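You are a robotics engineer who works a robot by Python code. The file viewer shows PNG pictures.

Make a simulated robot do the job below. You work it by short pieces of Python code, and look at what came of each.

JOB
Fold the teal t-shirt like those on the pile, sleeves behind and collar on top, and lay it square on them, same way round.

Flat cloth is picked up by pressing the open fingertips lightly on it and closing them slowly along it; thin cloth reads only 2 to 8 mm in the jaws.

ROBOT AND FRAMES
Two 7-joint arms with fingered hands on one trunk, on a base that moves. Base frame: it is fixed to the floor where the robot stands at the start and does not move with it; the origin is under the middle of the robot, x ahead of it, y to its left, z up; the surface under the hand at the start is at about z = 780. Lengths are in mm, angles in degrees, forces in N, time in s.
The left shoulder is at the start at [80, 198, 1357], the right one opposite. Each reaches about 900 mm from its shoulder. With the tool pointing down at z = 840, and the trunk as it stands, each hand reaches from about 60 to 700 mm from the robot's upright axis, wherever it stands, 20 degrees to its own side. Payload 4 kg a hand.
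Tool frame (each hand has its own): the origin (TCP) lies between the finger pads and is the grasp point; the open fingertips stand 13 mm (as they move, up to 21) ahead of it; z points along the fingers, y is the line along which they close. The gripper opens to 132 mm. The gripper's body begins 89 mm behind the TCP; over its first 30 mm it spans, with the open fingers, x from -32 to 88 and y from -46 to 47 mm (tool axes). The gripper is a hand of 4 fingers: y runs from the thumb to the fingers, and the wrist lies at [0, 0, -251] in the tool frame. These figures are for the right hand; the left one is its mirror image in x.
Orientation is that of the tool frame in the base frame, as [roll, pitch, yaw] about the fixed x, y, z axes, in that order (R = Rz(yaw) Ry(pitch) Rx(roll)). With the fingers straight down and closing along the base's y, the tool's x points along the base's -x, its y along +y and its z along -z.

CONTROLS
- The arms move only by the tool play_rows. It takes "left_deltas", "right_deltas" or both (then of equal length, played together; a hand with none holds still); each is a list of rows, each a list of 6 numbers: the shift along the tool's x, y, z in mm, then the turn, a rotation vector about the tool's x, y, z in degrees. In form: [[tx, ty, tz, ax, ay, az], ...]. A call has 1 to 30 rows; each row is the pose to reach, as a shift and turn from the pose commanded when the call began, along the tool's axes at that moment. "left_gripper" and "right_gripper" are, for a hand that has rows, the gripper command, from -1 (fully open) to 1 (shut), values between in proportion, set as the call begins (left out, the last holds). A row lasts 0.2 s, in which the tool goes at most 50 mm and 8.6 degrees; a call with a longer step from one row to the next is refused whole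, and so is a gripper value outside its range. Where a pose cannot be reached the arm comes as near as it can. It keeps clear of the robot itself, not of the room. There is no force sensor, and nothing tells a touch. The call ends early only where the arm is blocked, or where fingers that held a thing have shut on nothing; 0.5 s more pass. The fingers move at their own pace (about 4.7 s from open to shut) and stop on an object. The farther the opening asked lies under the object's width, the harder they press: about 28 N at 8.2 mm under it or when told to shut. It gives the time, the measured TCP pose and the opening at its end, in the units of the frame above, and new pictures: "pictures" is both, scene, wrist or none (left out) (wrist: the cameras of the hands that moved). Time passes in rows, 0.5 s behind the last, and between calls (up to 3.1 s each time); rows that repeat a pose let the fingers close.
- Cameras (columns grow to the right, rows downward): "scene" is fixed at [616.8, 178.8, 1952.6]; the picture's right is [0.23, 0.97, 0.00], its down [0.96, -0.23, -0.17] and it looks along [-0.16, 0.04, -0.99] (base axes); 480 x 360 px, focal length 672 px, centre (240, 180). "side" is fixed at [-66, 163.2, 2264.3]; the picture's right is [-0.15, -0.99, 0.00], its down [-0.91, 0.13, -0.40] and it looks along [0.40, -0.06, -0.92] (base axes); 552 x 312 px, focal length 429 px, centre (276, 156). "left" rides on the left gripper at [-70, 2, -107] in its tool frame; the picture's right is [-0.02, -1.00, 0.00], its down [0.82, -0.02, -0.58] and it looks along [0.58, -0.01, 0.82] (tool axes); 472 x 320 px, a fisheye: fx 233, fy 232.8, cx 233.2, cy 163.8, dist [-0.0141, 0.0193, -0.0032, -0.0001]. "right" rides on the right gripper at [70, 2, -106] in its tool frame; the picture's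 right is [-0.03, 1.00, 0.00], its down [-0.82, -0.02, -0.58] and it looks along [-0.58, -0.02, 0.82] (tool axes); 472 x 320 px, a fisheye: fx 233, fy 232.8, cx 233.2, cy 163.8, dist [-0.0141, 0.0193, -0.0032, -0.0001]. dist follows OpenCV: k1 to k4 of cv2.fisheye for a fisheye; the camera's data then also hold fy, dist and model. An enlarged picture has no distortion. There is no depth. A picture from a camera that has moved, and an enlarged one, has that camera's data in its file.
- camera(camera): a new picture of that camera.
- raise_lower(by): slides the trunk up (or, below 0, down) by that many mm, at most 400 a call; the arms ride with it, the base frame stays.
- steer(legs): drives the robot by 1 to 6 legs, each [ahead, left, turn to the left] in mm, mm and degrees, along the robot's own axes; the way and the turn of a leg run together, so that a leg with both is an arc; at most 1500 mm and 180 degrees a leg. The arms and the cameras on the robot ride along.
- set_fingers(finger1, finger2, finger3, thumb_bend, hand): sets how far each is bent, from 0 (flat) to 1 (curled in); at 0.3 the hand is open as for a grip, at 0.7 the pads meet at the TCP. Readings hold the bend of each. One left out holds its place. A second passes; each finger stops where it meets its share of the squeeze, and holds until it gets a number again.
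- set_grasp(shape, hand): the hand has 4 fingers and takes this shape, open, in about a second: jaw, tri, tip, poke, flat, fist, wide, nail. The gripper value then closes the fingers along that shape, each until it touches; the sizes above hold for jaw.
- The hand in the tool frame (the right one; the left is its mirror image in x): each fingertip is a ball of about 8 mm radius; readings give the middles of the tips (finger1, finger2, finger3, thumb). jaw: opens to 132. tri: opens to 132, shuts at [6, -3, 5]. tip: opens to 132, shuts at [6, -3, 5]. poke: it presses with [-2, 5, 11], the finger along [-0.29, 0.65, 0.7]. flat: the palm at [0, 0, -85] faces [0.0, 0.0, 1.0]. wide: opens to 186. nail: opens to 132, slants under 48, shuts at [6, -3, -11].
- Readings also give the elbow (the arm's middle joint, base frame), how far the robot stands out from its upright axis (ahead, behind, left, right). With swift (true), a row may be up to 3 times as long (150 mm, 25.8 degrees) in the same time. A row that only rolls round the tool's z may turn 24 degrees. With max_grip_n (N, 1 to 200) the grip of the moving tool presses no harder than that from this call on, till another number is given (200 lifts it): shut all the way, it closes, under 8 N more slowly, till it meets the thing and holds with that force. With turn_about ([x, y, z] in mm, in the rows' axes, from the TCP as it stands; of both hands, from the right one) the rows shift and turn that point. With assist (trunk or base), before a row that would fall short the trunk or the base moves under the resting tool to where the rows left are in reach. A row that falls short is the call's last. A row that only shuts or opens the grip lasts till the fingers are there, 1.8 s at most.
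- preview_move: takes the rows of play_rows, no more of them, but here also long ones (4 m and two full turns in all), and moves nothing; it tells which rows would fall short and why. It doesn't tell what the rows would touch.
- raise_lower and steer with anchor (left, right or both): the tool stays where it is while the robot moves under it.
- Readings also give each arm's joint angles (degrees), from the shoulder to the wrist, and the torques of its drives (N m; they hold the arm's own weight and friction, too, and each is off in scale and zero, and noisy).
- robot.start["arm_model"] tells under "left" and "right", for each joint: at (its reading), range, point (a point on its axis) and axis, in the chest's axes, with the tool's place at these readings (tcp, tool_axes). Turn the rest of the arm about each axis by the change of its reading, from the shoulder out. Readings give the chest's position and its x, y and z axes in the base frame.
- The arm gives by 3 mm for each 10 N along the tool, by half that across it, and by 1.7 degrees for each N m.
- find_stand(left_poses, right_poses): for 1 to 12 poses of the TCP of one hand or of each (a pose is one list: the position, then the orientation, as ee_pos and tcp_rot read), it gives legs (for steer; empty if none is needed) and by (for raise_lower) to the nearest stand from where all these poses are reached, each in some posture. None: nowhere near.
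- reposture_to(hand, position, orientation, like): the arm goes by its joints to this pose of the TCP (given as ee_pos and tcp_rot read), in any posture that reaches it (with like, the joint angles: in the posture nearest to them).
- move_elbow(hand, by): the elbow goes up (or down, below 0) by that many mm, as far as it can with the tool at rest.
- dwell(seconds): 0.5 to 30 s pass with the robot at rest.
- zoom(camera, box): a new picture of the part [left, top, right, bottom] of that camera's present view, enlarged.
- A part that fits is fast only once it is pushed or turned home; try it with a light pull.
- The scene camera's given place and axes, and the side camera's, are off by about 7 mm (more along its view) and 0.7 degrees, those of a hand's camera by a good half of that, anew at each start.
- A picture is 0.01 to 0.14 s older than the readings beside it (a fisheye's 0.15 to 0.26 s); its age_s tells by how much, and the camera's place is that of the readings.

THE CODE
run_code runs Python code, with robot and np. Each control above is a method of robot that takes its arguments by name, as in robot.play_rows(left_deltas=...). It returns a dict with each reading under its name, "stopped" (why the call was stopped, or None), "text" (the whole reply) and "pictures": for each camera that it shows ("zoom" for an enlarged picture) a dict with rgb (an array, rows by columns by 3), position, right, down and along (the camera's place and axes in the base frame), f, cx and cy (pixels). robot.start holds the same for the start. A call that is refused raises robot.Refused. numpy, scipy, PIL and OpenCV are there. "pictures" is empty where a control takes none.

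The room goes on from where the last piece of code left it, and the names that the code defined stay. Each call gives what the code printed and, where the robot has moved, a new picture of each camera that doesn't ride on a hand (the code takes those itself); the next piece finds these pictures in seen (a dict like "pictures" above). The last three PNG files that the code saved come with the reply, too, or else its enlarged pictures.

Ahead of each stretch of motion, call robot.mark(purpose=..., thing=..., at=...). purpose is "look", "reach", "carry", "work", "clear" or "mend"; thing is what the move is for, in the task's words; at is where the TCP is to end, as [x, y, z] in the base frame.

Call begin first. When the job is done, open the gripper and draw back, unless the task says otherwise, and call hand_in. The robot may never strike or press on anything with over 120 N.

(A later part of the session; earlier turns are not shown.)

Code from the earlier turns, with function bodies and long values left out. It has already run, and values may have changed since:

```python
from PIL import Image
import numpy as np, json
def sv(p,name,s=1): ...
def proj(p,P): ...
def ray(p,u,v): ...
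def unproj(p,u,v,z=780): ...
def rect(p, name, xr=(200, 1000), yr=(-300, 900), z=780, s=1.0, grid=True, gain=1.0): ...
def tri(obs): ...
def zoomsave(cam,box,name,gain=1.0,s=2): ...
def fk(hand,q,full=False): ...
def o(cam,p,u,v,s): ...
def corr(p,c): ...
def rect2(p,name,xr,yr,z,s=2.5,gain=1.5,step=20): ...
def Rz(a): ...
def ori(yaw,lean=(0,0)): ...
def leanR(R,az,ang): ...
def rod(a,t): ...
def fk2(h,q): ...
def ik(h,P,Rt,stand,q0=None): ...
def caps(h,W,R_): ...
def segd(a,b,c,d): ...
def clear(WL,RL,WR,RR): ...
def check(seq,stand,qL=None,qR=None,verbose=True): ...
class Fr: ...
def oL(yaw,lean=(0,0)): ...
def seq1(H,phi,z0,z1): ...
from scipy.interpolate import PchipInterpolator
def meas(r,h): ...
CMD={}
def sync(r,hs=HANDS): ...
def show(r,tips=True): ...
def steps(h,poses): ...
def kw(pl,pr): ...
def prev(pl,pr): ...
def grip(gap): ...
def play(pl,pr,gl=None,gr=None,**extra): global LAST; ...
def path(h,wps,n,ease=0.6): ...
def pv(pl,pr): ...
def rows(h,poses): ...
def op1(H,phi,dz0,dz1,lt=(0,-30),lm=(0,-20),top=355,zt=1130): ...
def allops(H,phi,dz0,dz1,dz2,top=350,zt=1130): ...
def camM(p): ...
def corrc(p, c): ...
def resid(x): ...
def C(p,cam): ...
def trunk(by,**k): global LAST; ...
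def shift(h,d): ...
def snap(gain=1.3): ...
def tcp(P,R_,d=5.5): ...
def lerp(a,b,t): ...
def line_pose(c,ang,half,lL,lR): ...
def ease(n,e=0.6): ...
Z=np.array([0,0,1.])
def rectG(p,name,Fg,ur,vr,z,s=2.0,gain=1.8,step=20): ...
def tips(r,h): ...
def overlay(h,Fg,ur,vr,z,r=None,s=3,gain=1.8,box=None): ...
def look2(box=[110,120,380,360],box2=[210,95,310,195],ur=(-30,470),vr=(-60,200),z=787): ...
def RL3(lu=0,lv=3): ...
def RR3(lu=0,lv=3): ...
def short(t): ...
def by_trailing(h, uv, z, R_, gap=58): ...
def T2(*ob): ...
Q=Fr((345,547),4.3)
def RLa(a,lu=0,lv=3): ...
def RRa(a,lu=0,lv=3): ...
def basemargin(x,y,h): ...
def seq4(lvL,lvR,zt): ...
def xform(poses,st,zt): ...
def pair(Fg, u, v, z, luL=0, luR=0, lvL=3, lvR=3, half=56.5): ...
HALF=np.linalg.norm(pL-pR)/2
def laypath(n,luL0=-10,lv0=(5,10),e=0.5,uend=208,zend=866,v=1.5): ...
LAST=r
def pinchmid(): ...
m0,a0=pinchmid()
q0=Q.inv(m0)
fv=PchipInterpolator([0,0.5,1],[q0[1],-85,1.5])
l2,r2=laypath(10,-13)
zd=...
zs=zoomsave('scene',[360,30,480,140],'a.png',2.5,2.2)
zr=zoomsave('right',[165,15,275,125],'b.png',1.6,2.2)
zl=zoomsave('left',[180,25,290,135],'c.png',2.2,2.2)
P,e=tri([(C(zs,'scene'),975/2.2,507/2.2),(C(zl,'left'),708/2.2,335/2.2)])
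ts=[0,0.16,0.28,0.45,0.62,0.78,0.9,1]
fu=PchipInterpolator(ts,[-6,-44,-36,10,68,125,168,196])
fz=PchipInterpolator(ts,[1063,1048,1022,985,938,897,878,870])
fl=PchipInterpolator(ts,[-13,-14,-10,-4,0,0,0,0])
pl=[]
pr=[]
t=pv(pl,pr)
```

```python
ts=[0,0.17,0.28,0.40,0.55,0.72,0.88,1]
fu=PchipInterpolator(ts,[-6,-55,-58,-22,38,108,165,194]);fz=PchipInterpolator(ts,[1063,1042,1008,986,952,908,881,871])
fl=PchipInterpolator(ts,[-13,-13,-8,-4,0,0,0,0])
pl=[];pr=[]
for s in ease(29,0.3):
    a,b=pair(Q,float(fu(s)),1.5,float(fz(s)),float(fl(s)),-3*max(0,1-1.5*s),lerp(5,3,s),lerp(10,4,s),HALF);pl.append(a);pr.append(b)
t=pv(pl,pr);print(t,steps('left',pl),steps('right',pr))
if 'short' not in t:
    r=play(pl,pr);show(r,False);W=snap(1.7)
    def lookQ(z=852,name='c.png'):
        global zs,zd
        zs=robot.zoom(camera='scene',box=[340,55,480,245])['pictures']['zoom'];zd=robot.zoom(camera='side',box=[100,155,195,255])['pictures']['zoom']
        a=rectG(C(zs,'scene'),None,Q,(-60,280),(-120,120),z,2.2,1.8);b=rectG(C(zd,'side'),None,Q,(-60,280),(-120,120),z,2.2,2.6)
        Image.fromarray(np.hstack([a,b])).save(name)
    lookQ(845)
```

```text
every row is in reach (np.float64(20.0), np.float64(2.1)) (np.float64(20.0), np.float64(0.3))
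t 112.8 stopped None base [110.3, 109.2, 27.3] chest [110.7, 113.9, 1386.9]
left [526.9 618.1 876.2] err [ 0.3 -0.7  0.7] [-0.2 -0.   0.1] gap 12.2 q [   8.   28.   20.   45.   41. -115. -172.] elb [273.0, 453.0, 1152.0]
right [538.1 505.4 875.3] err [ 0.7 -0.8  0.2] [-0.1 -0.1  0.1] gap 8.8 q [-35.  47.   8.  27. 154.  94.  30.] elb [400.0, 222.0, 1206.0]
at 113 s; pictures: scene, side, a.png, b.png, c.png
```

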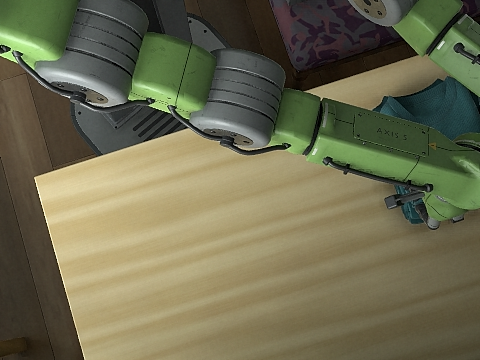

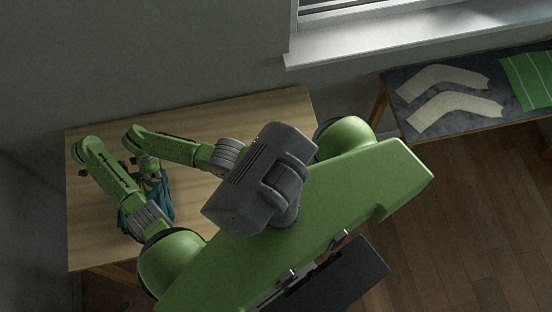

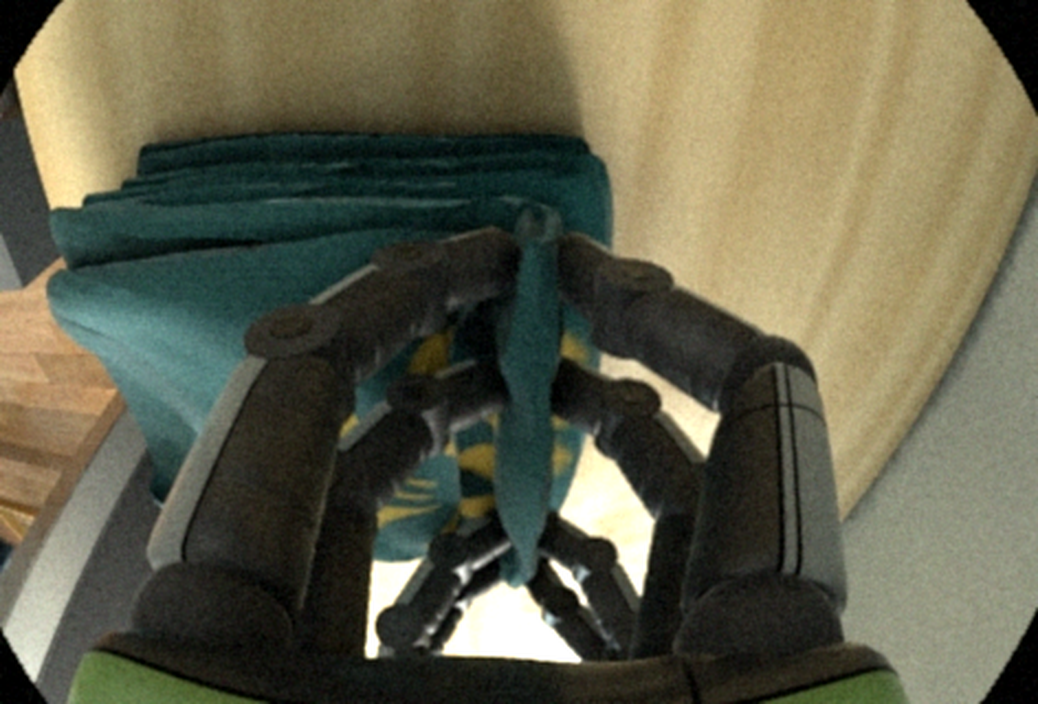

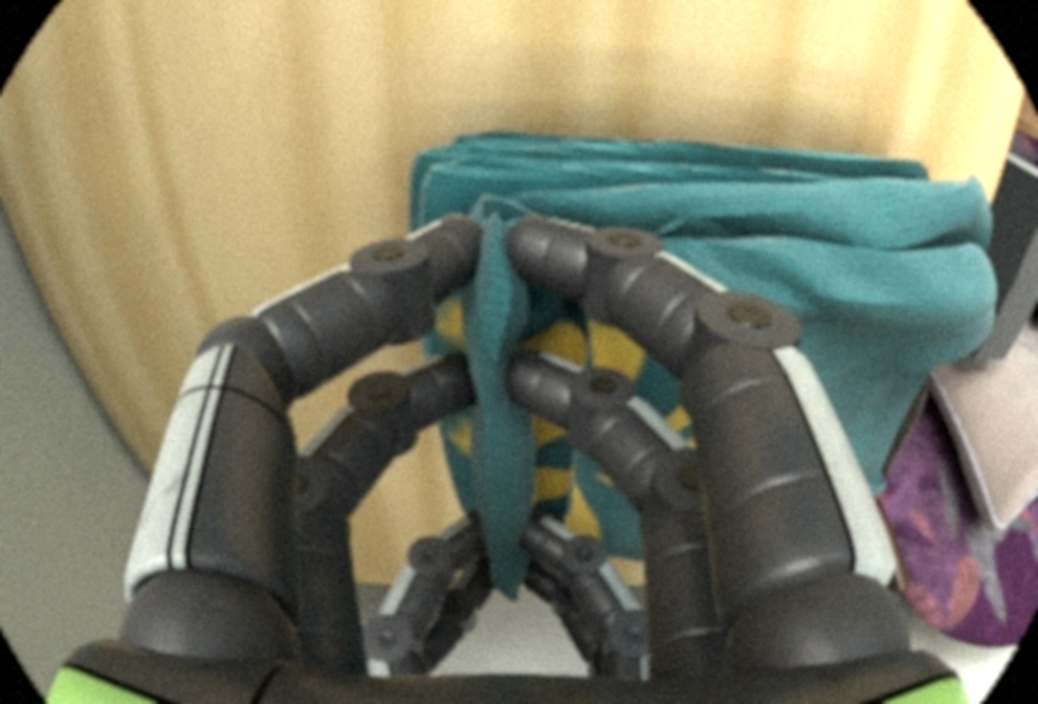

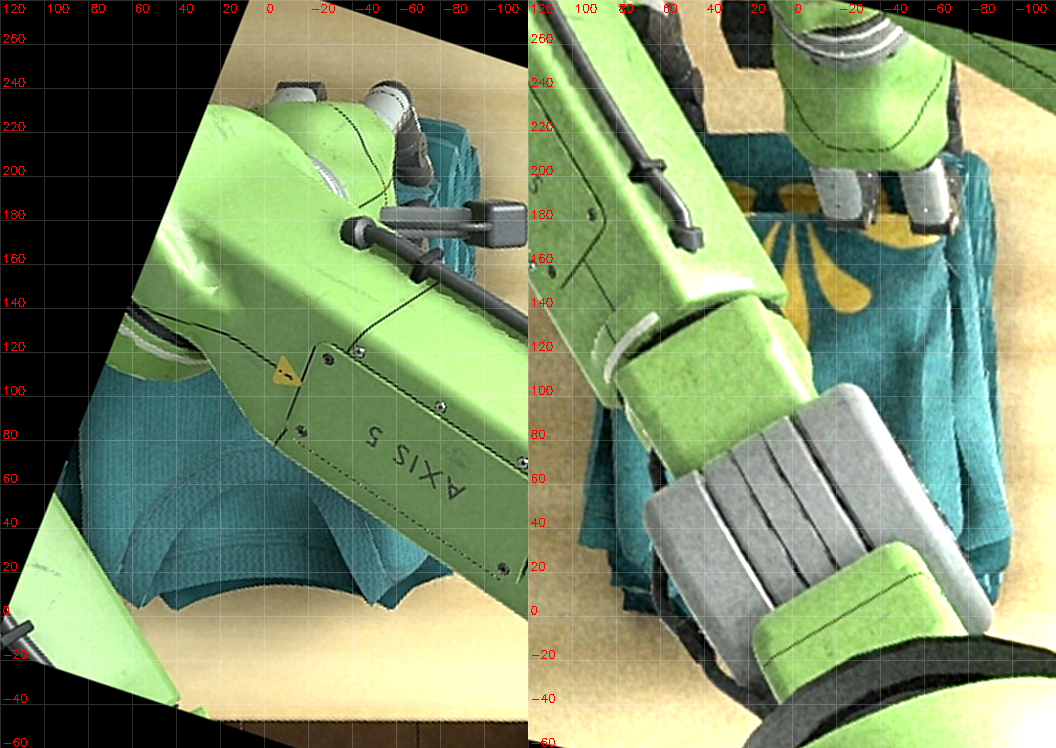

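```python
zr=zoomsave('right',[180,50,460,270],'a.png',1.8,2.2)
zl=zoomsave('left',[15,50,290,270],'b.png',2.6,2.2)
zs=zoomsave('scene',[365,65,480,150],'c.png',2.5,2.2)
```

```text
at 113 s; pictures: a.png, b.png, c.png
```

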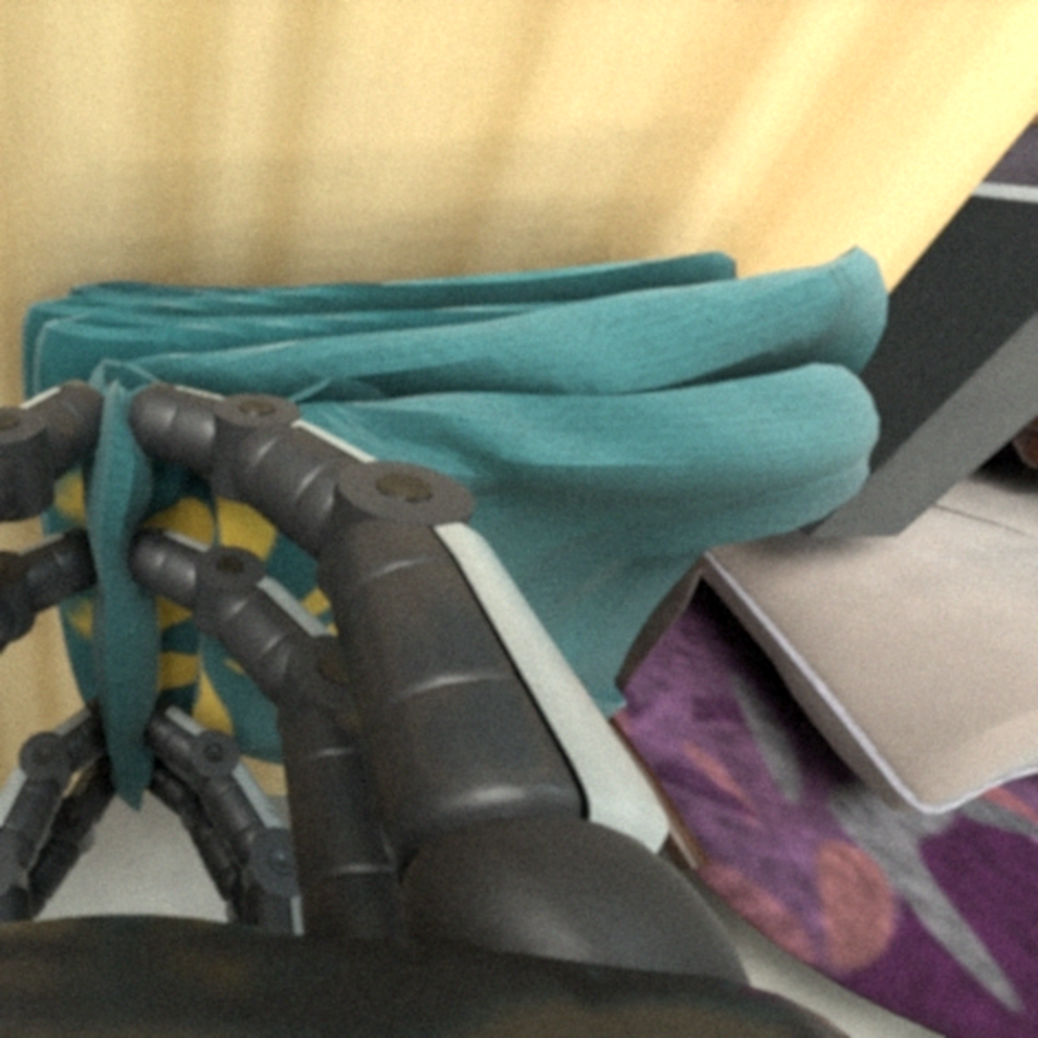

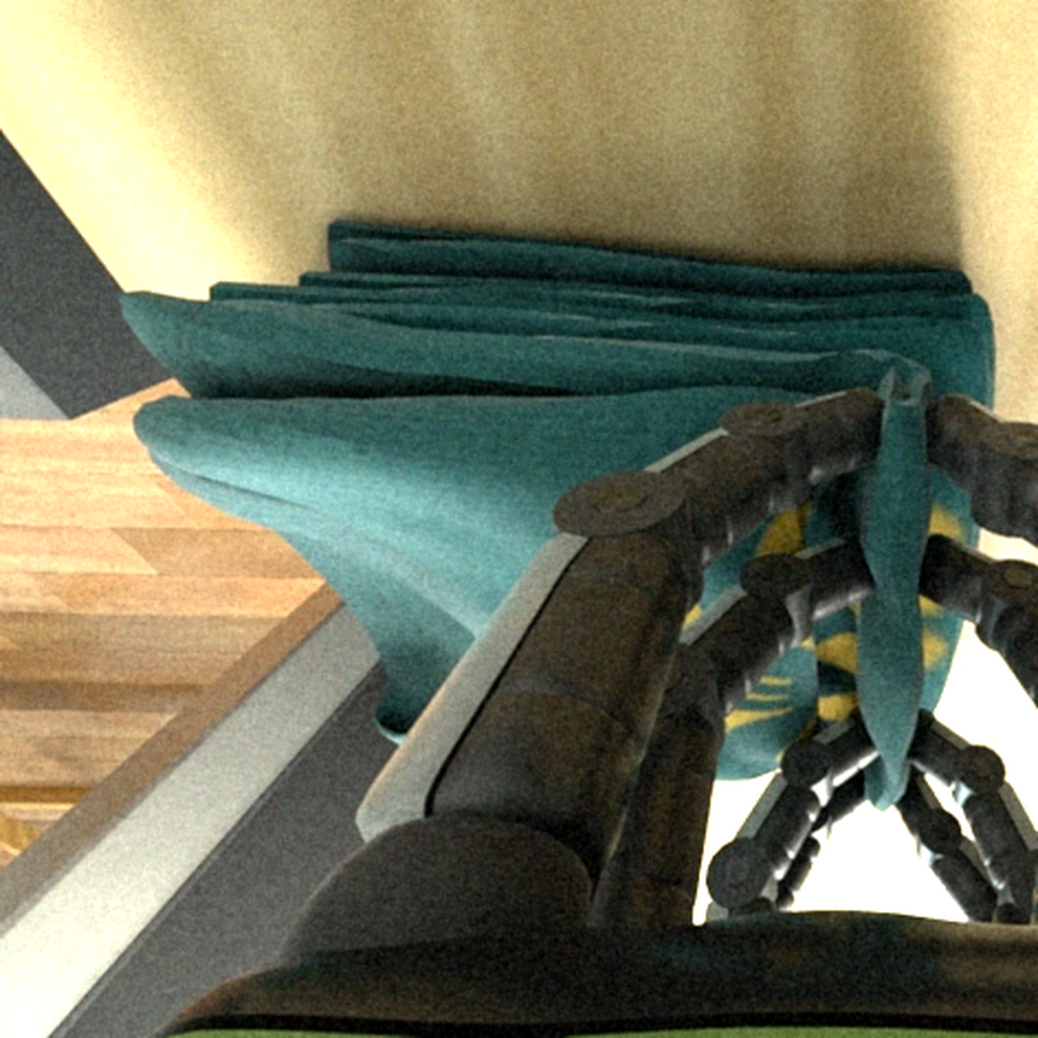

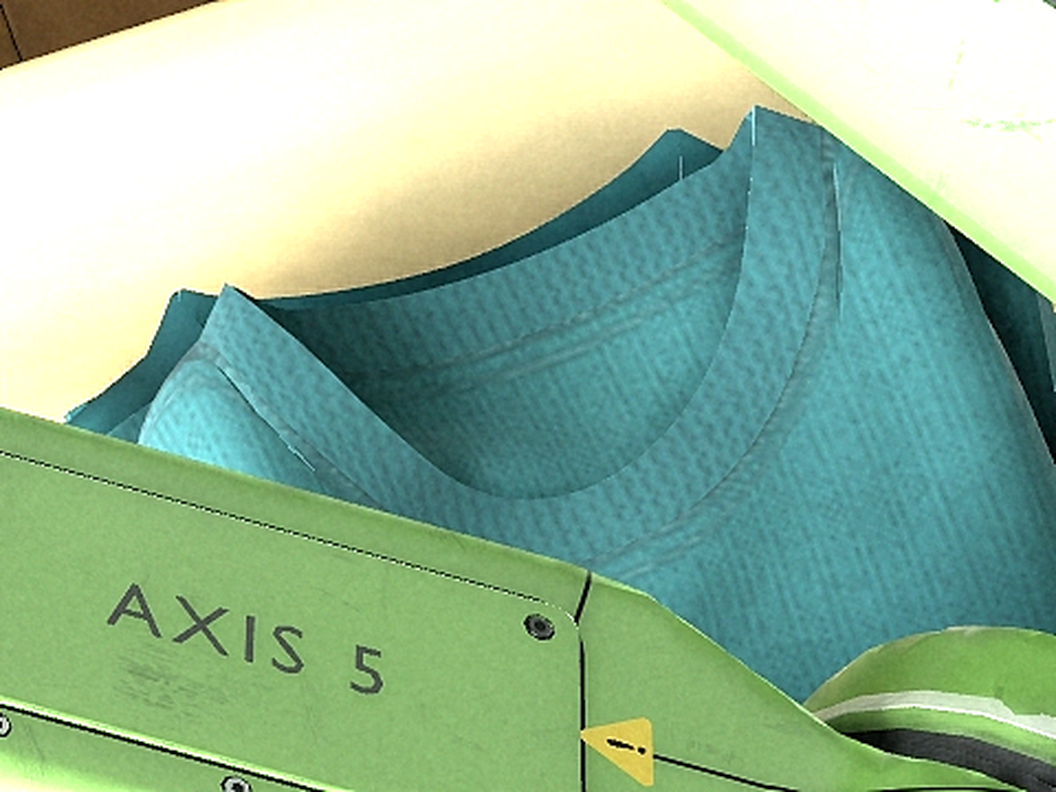

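```python
def TQ(*ob):
    P,e=tri([(C(p,c),u/s,v/s) for p,c,u,v,s in ob]);return Q.inv(P).round(1),P[2],e
print('collar L',TQ((zr,'right',624,712,2.2),(zs,'scene',756,106,2.2)))
print('collar R',TQ((zl,'left',376,718,2.2),(zs,'scene',227,285,2.2)))
nearL=tips(LAST,'left')[:2].mean(0);nearR=tips(LAST,'right')[:2].mean(0);print(Q.inv(nearL),nearL[2],Q.inv(nearR),nearR[2])
qu=np.r_[Q.u,0]
def by_near(P,R_,y): return (np.array(P)-R_@np.array([0,y,4.6]),R_)
nL=CMD['left'][0]+CMD['left'][1]@np.array([0,2.5,4.4]);nR=CMD['right'][0]+CMD['right'][1]@np.array([0,4.1,3.9])
pl=[];pr=[]
for i in range(12):
    k=min(1,(i+0.6)/8.2);fw=min(1,(i+1)/9)*7;up=[0,0,0,0,0,0,0,0,2,10,24,42][i]
    pl.append(by_near(nL+qu*fw+Z*(up-1*k),RLa(Q.a+7*k,-9*k,3),lerp(2.5,35,k)))
    pr.append(by_near(nR+qu*fw+Z*(up-1*k),RRa(Q.a,-12*k,4),lerp(4.1,35,k)))
t=pv(pl,pr);print(t,steps('left',pl),steps('right',pr))
```

```text
collar L (array([ 7.5, 52.5]), np.float64(859.2), array([1.5, 1.5]))
collar R (array([  8. , -52.8]), np.float64(859.5), array([0.1, 0.1]))
[184.56889679  57.2974423 ] 871.5405039950558 [185.3435213 -55.6562089] 871.4551828659653
every row is in reach (np.float64(18.0), np.float64(1.4)) (np.float64(18.0), np.float64(1.5))
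at 113 s; pictures: scene, side
```

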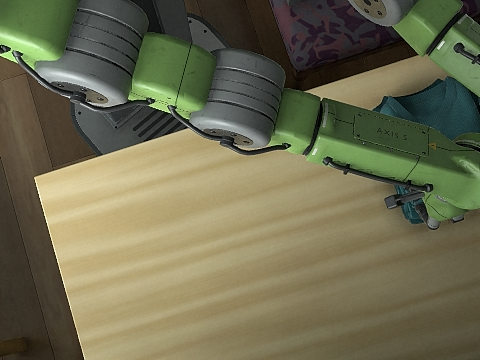

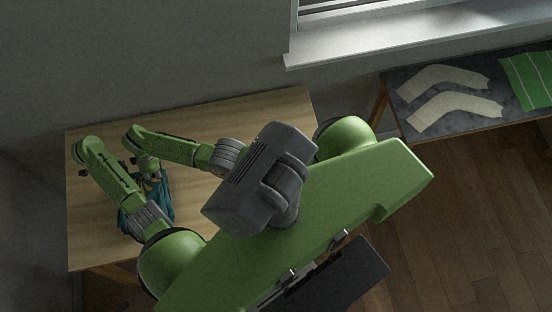

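```python
robot.mark(purpose='clear',thing='folded teal t-shirt on the pile',at=[float(x) for x in pl[-1][0]])
r=play(pl,pr,grip(54),grip(54));show(r)
zr=zoomsave('right',[170,30,470,270],'a.png',1.8,2.2)
zl=zoomsave('left',[5,30,290,270],'b.png',2.6,2.2)
lookQ(855)
```

```text
t 115.8 stopped None base [110.3, 109.2, 27.3] chest [110.5, 113.3, 1386.9]
left [564.1 624.9 922.8] err [-0.2 -0.9  0.7] [ 0.   0.1 -0.2] gap 54.9 q [   8.   25.   25.   50.   44. -114. -166.] elb [270.0, 451.0, 1155.0]
   tips y [ 35.3  35.  -35.4 -35.3] z [4.8 5.5 4.9 5.1] bottom z [903.7 904.9 916.3 914.3] tq [-1.15, 22.14, 9.66, 5.13, 0.12, 0.41, 0.16]
right [574.5 507.7 923.9] err [ 1.  -1.2 -0.1] [-0.1 -0.1 -0. ] gap 54.9 q [-36.  38.  18.  36. 141. 100.  29.] elb [386.0, 209.0, 1193.0]
   tips y [ 35.8  34.3 -35.1 -34.9] z [5.6 5.4 5.2 5. ] bottom z [901.8 904.7 919.4 917.1] tq [-2.37, 17.83, 14.32, 7.7, -0.33, -0.02, 0.16]
at 116 s; pictures: scene, side, a.png, b.png, c.png
```

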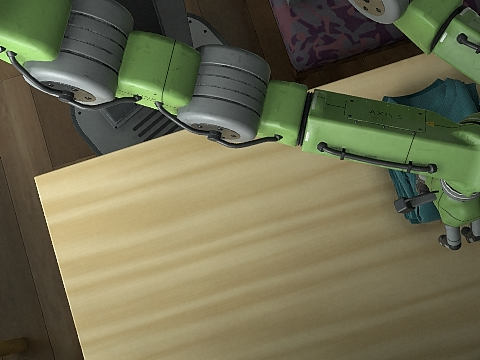

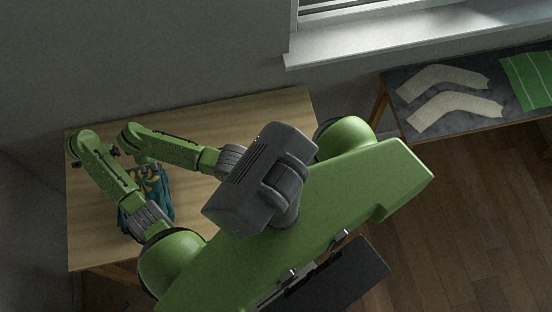

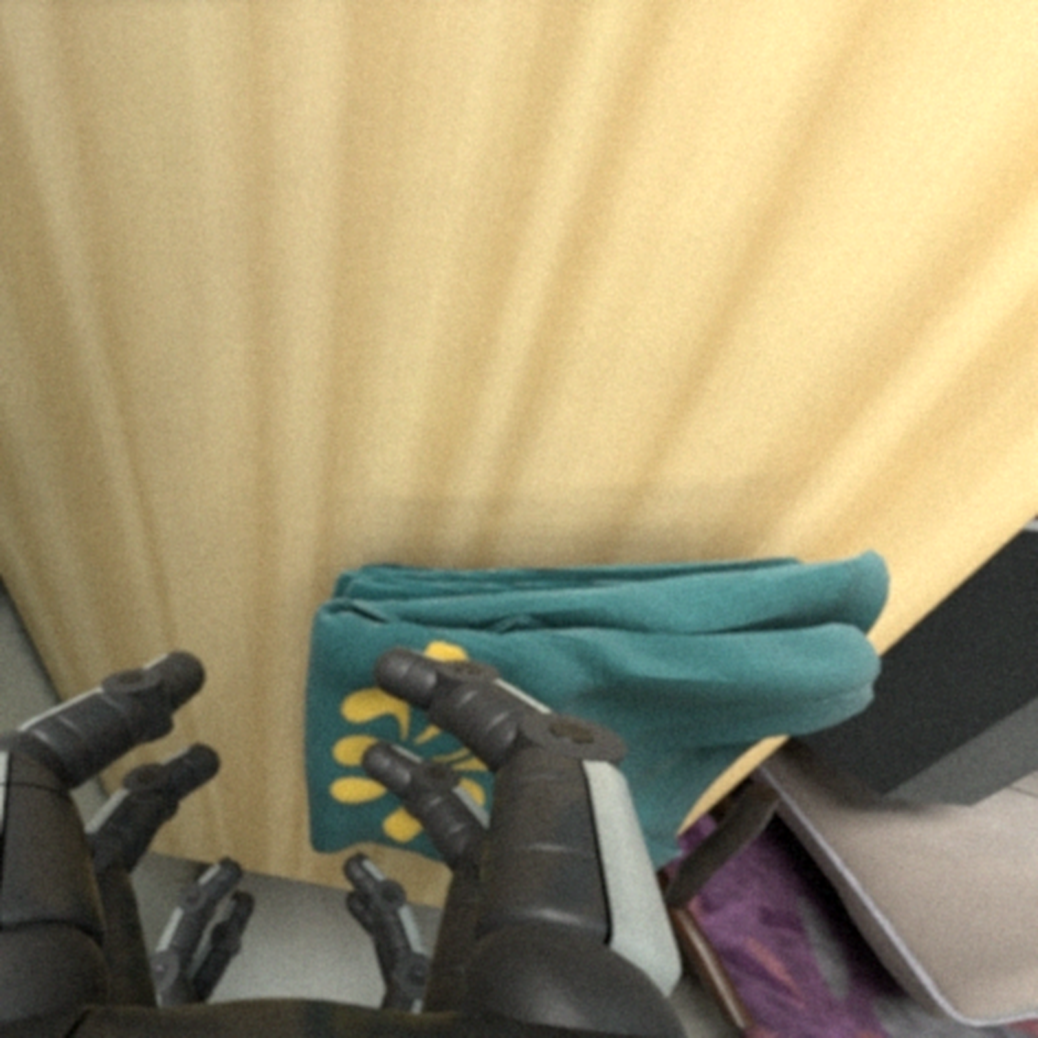

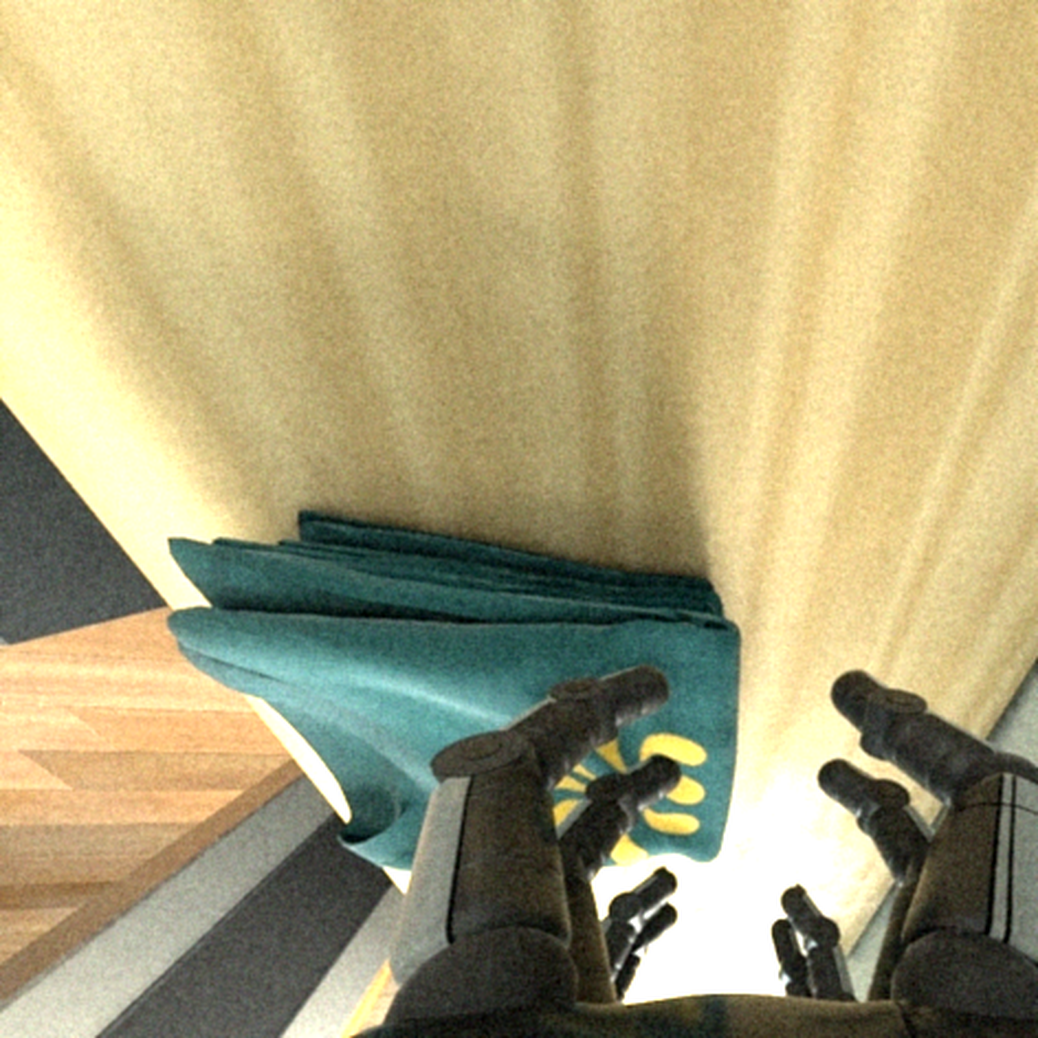

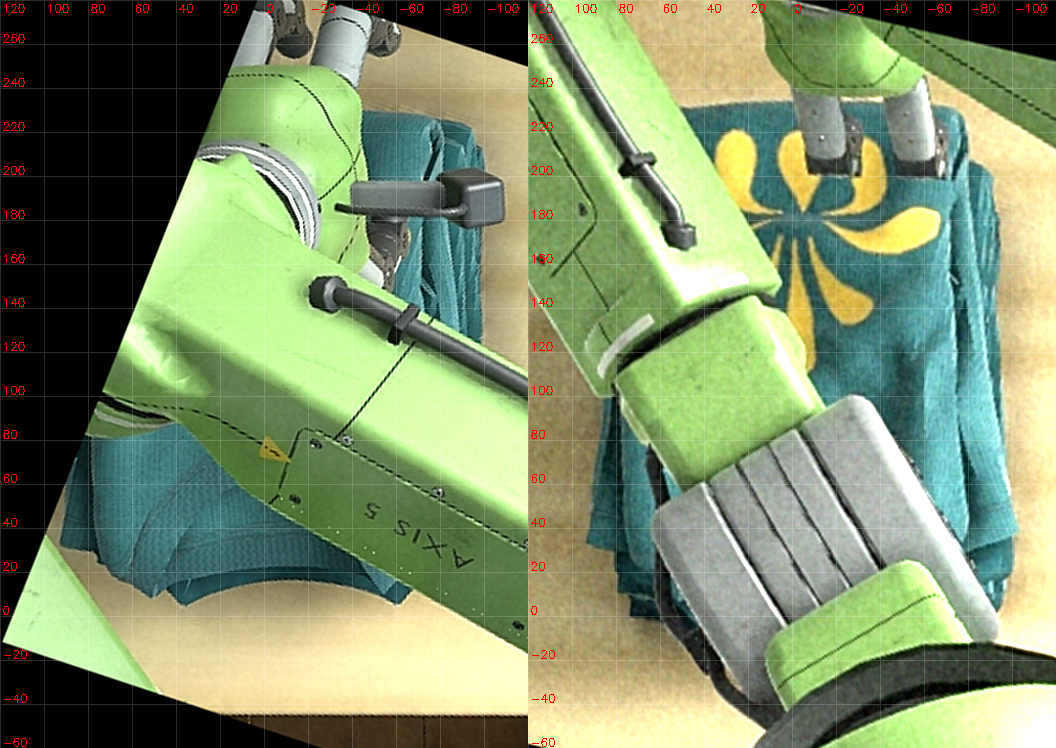

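```python
zr=zoomsave('right',[330,70,470,230],'a.png',1.8,2.2)
zl=zoomsave('left',[10,70,150,230],'b.png',2.6,2.2)
zs=zoomsave('scene',[365,60,480,150],'c.png',2.5,2.2)
```

```text
at 116 s; pictures: a.png, b.png, c.png
```

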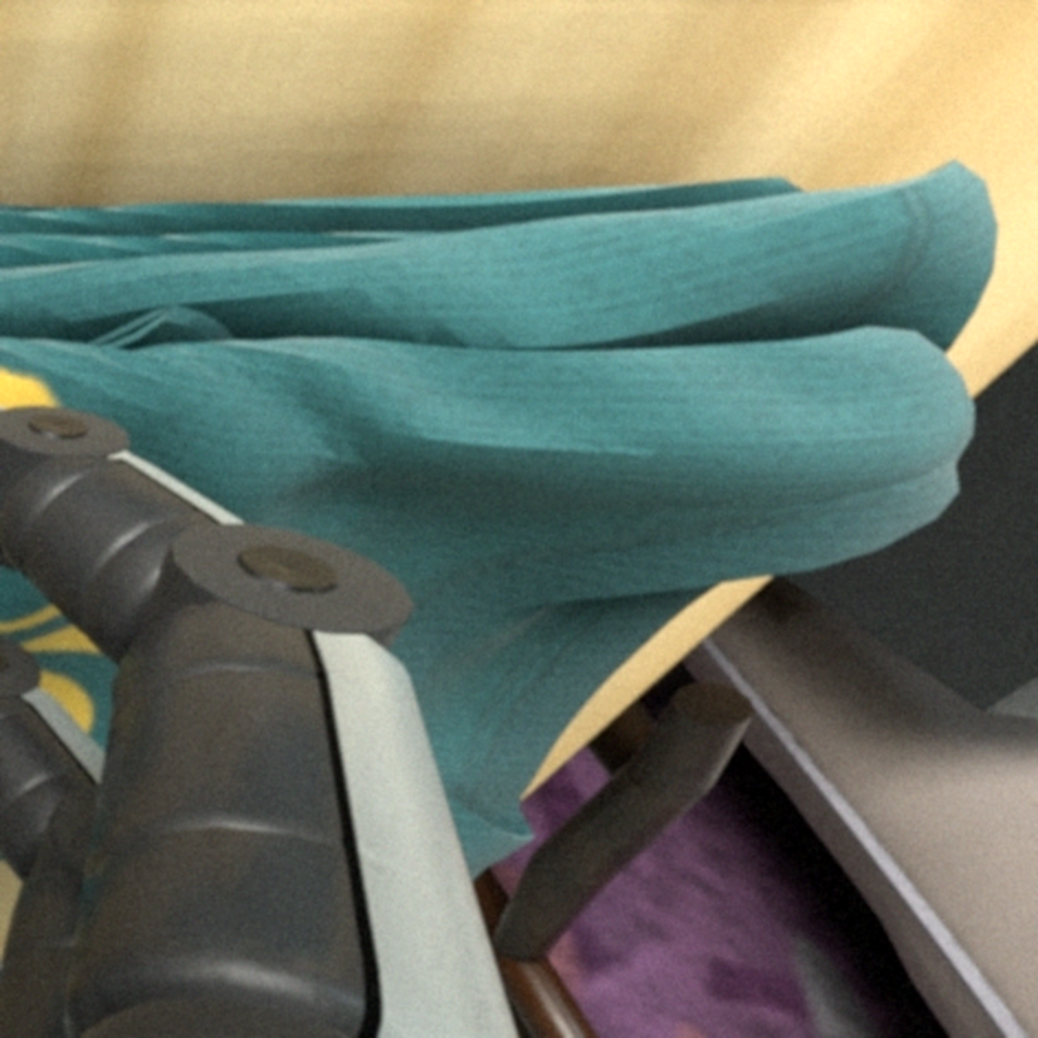

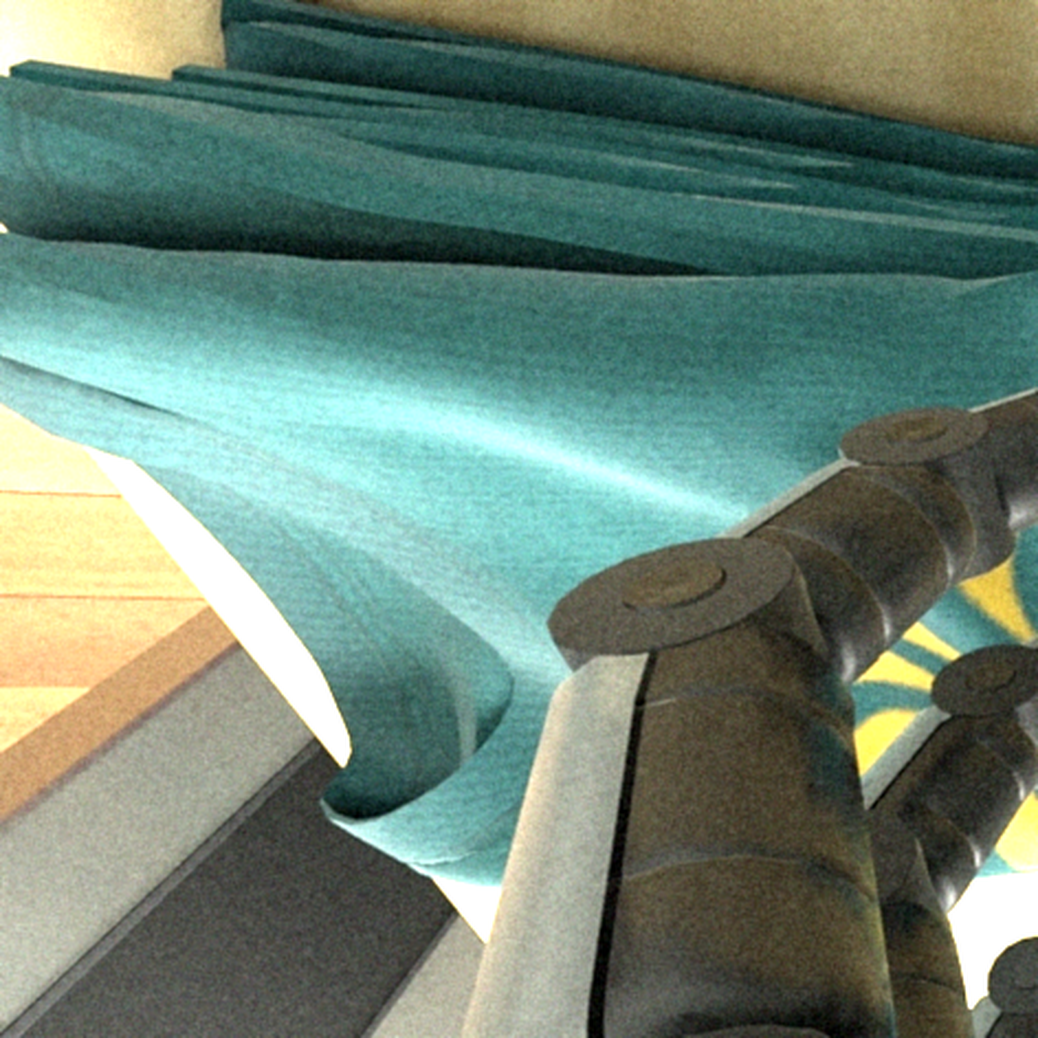

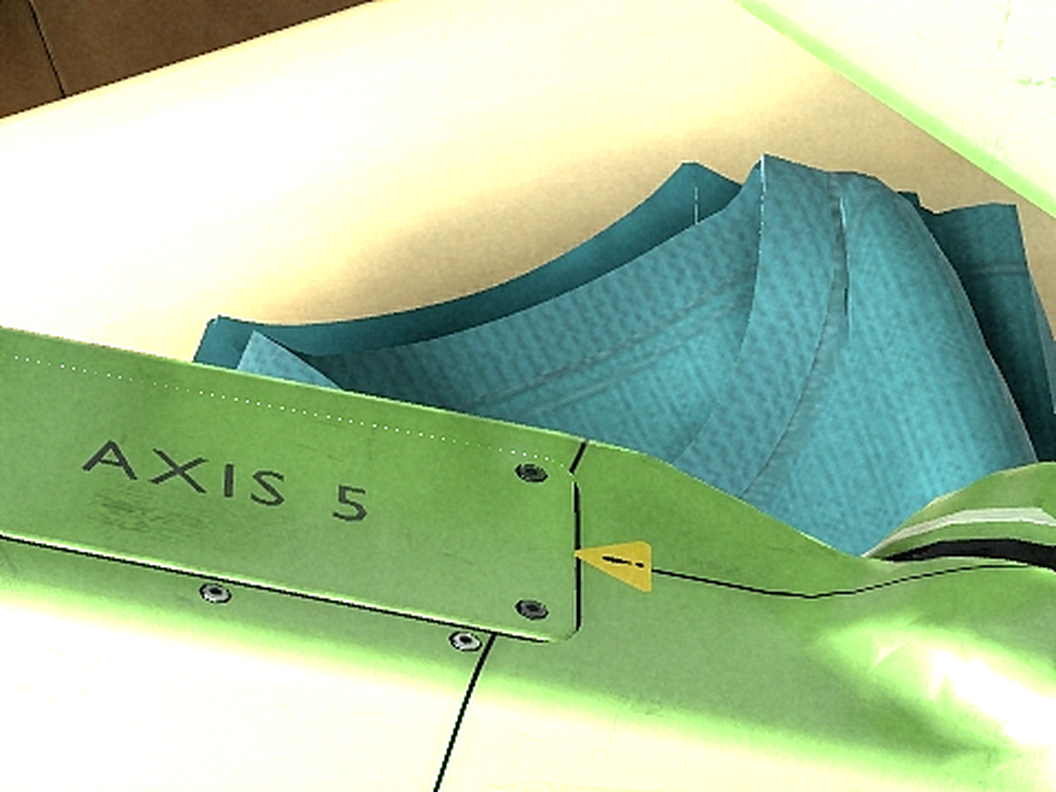

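```python
print('collar L',TQ((zr,'right',531,836,2.2),(zs,'scene',765,155,2.2)))
print('collar R',TQ((zl,'left',322,803,2.2),(zs,'scene',253,330,2.2)))
print('collar R b',TQ((zl,'left',322,803,2.2),(zr,'right',958,490,2.2)))
print('seam R',TQ((zl,'left',412,866,2.2),(zr,'right',950,465,2.2)))
zl2=zoomsave('left',[0,70,90,170],'a.png',2.6,2.2)
zd=zoomsave('side',[105,195,185,245],'b.png',3.2,2)
```

```text
collar L (array([ 8.2, 52.1]), np.float64(854.1), array([0.5, 0.5]))
collar R (array([ 10.4, -55.4]), np.float64(860.0), array([0.8, 0.8]))
collar R b (array([ 10.6, -54.9]), np.float64(859.5), array([1.1, 1.1]))
seam R (array([ 29.8, -64.4]), np.float64(871.2), array([0.6, 0.6]))
at 116 s; pictures: a.png, b.png
```

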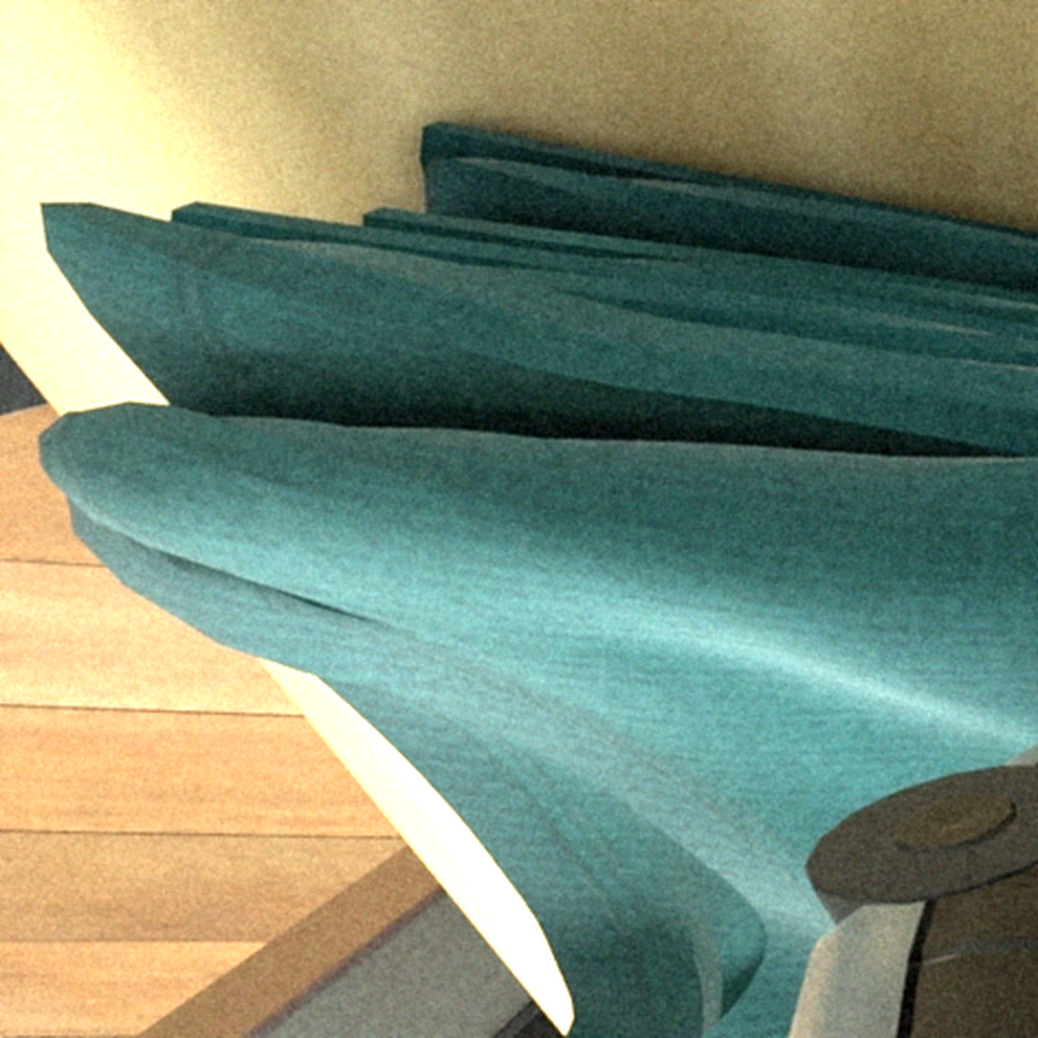

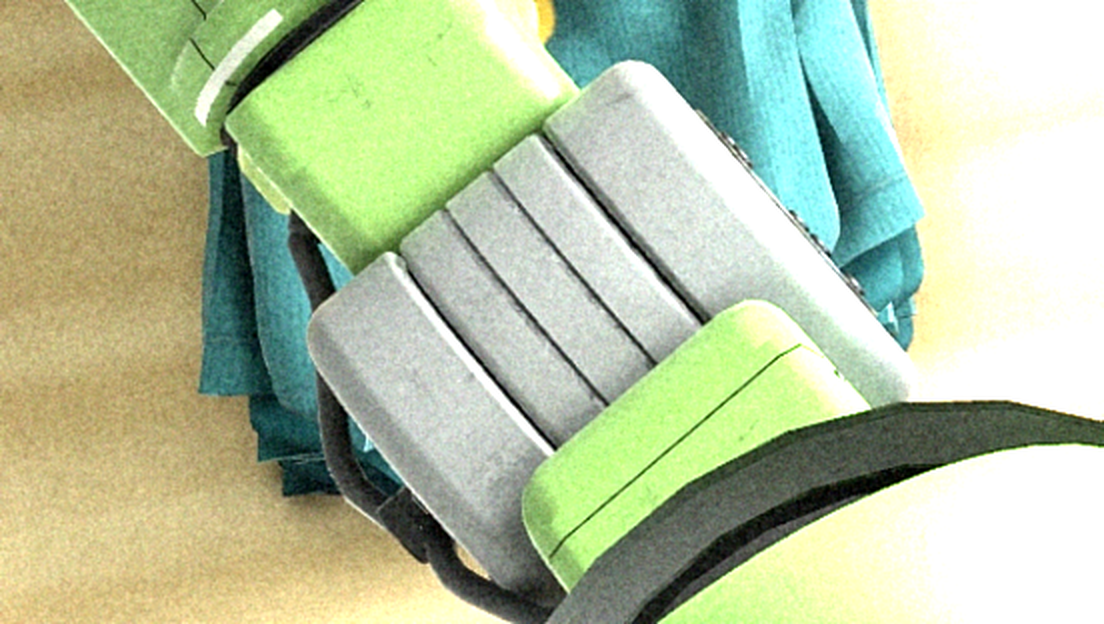

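```python
RLq=RLa(Q.a+3,0,5);RRq=RRa(Q.a,0,5)
def both(u,z,vl=55.5,vr=-51): return (Q(u,vl,z),RLq),(Q(u,vr,z),RRq)
a,b=both(70,915)
pl=path('left',[(Q(140,57,928),RLa(Q.a+5,-4,4)),a],8,0.3);pr=path('right',[(Q(140,-54,928),RRa(Q.a,-5,4.5)),b],8,0.3)
for z in (897,882,870,862,857,855.5,855.5):
    a,b=both(70,z);pl.append(a);pr.append(b)
t=pv(pl,pr);print(t,steps('left',pl),steps('right',pr))
if 'short' not in t:
    robot.mark(purpose='work',thing='folded teal t-shirt: pat the shoulders flat',at=[float(x) for x in pl[-1][0]])
    r=play(pl,pr);show(r);W=snap(1.8)
```

```text
every row is in reach (np.float64(22.9), np.float64(1.6)) (np.float64(23.0), np.float64(2.0))
t 119.3 stopped None base [110.3, 109.2, 27.3] chest [106.6, 109.0, 1387.3]
left [410.7 606.9 864.8] err [ 0.1 -0.7  9.3] [ 0.6 -0.3  0.3] gap 53.5 q [  16.    3.   33.   64.   48. -126. -171.] elb [185.0, 415.0, 1103.0]
   tips y [ 35.3  35.  -35.4 -35.3] z [4.8 5.5 4.9 5.1] bottom z [850.4 852.5 853.5 850.6] tq [-2.57, 7.1, 3.87, 0.27, 0.14, 0.39, 0.13]
right [419.6 500.6 863.9] err [ 1.  -0.8  8.4] [ 0.2 -0.6 -0.4] gap 53.9 q [-46.  27.  20.  43. 149. 103.  38.] elb [333.0, 186.0, 1149.0]
   tips y [ 35.1  34.3 -35.1 -33.9] z [5.3 5.4 5.2 5. ] bottom z [848.7 851.8 852.7 849.5] tq [-2.28, 9.39, 6.69, 2.52, -0.1, 0.07, 0.05]
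at 120 s; pictures: scene, side, a.png, b.png
```

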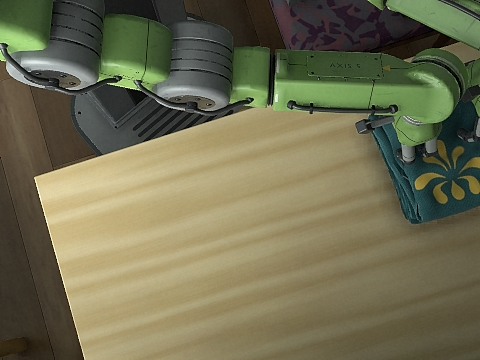

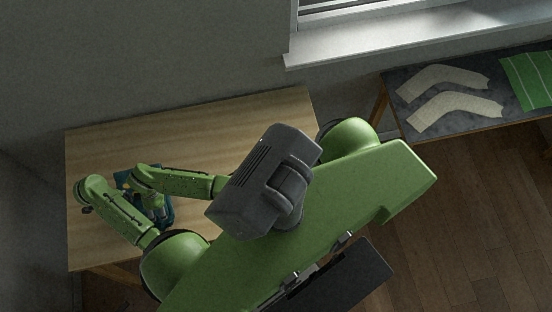

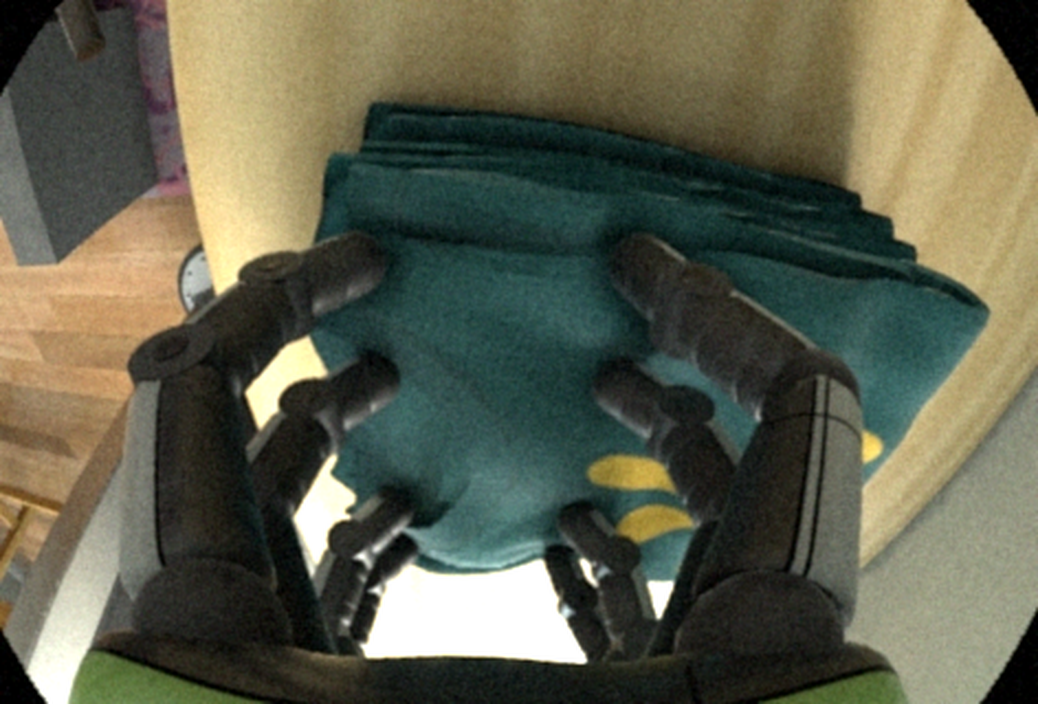

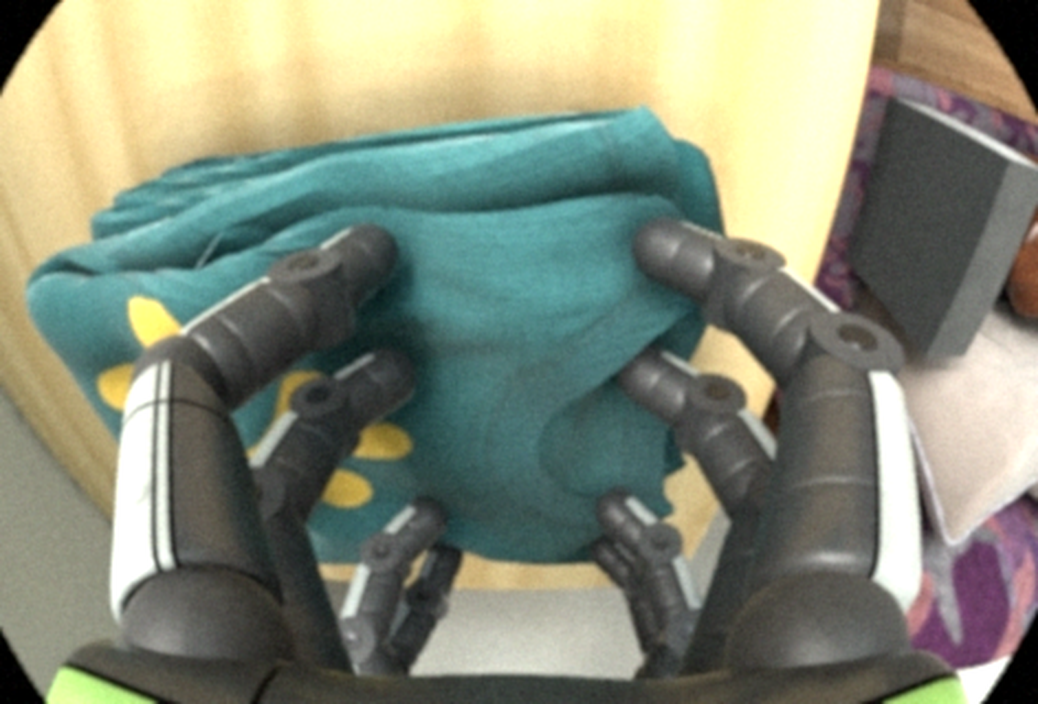

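```python
pl=[shift('left',Z*z) for z in (8,20,38,60)];pr=[shift('right',Z*z) for z in (8,20,38,60)]
sl,sr=CMD['left'],CMD['right'];CMD['left'],CMD['right']=pl[-1],pr[-1]
pl2=path('left',[(np.array([440,520,975.]),RLa(4,0,3),0.45),(np.array([450,330,985.]),RLa(0,0,0),1)],16,0.6)
pr2=path('right',[(np.array([470,380,975.]),RRa(0,0,3),0.4),(np.array([520,90,985.]),RRa(-10,0,0),1)],16,0.6)
CMD['left'],CMD['right']=sl,sr
t=pv(pl+pl2,pr+pr2);print(t,steps('left',pl+pl2),steps('right',pr+pr2))
if 'short' not in t:
    robot.mark(purpose='clear',thing='folded teal t-shirt on the pile',at=[450,330,985])
    r=play(pl,pr);show(r,False)
    zr=zoomsave('right',[20,20,400,280],'/tmp/r.png',1.6,2.2);zl=zoomsave('left',[90,20,470,280],'/tmp/l.png',2.4,2.2)
```

```text
every row is in reach (np.float64(26.4), np.float64(0.8)) (np.float64(38.0), np.float64(1.5))
t 122.1 stopped None base [110.3, 109.2, 27.3] chest [109.5, 113.3, 1387.0]
left [410.4 606.8 916.6] err [-0.2 -0.8  1.1] [ 0.1 -0.2  0.2] gap 54.2 q [  16.   -1.   43.   64.   58. -139. -161.] elb [186.0, 416.0, 1119.0]
right [419.4 499.9 916.2] err [ 0.8 -1.5  0.7] [-0.   0.  -0.3] gap 53.9 q [-46.  22.  29.  48. 143. 116.  31.] elb [332.0, 181.0, 1156.0]
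at 122 s; pictures: scene, side, r.png, l.png
```

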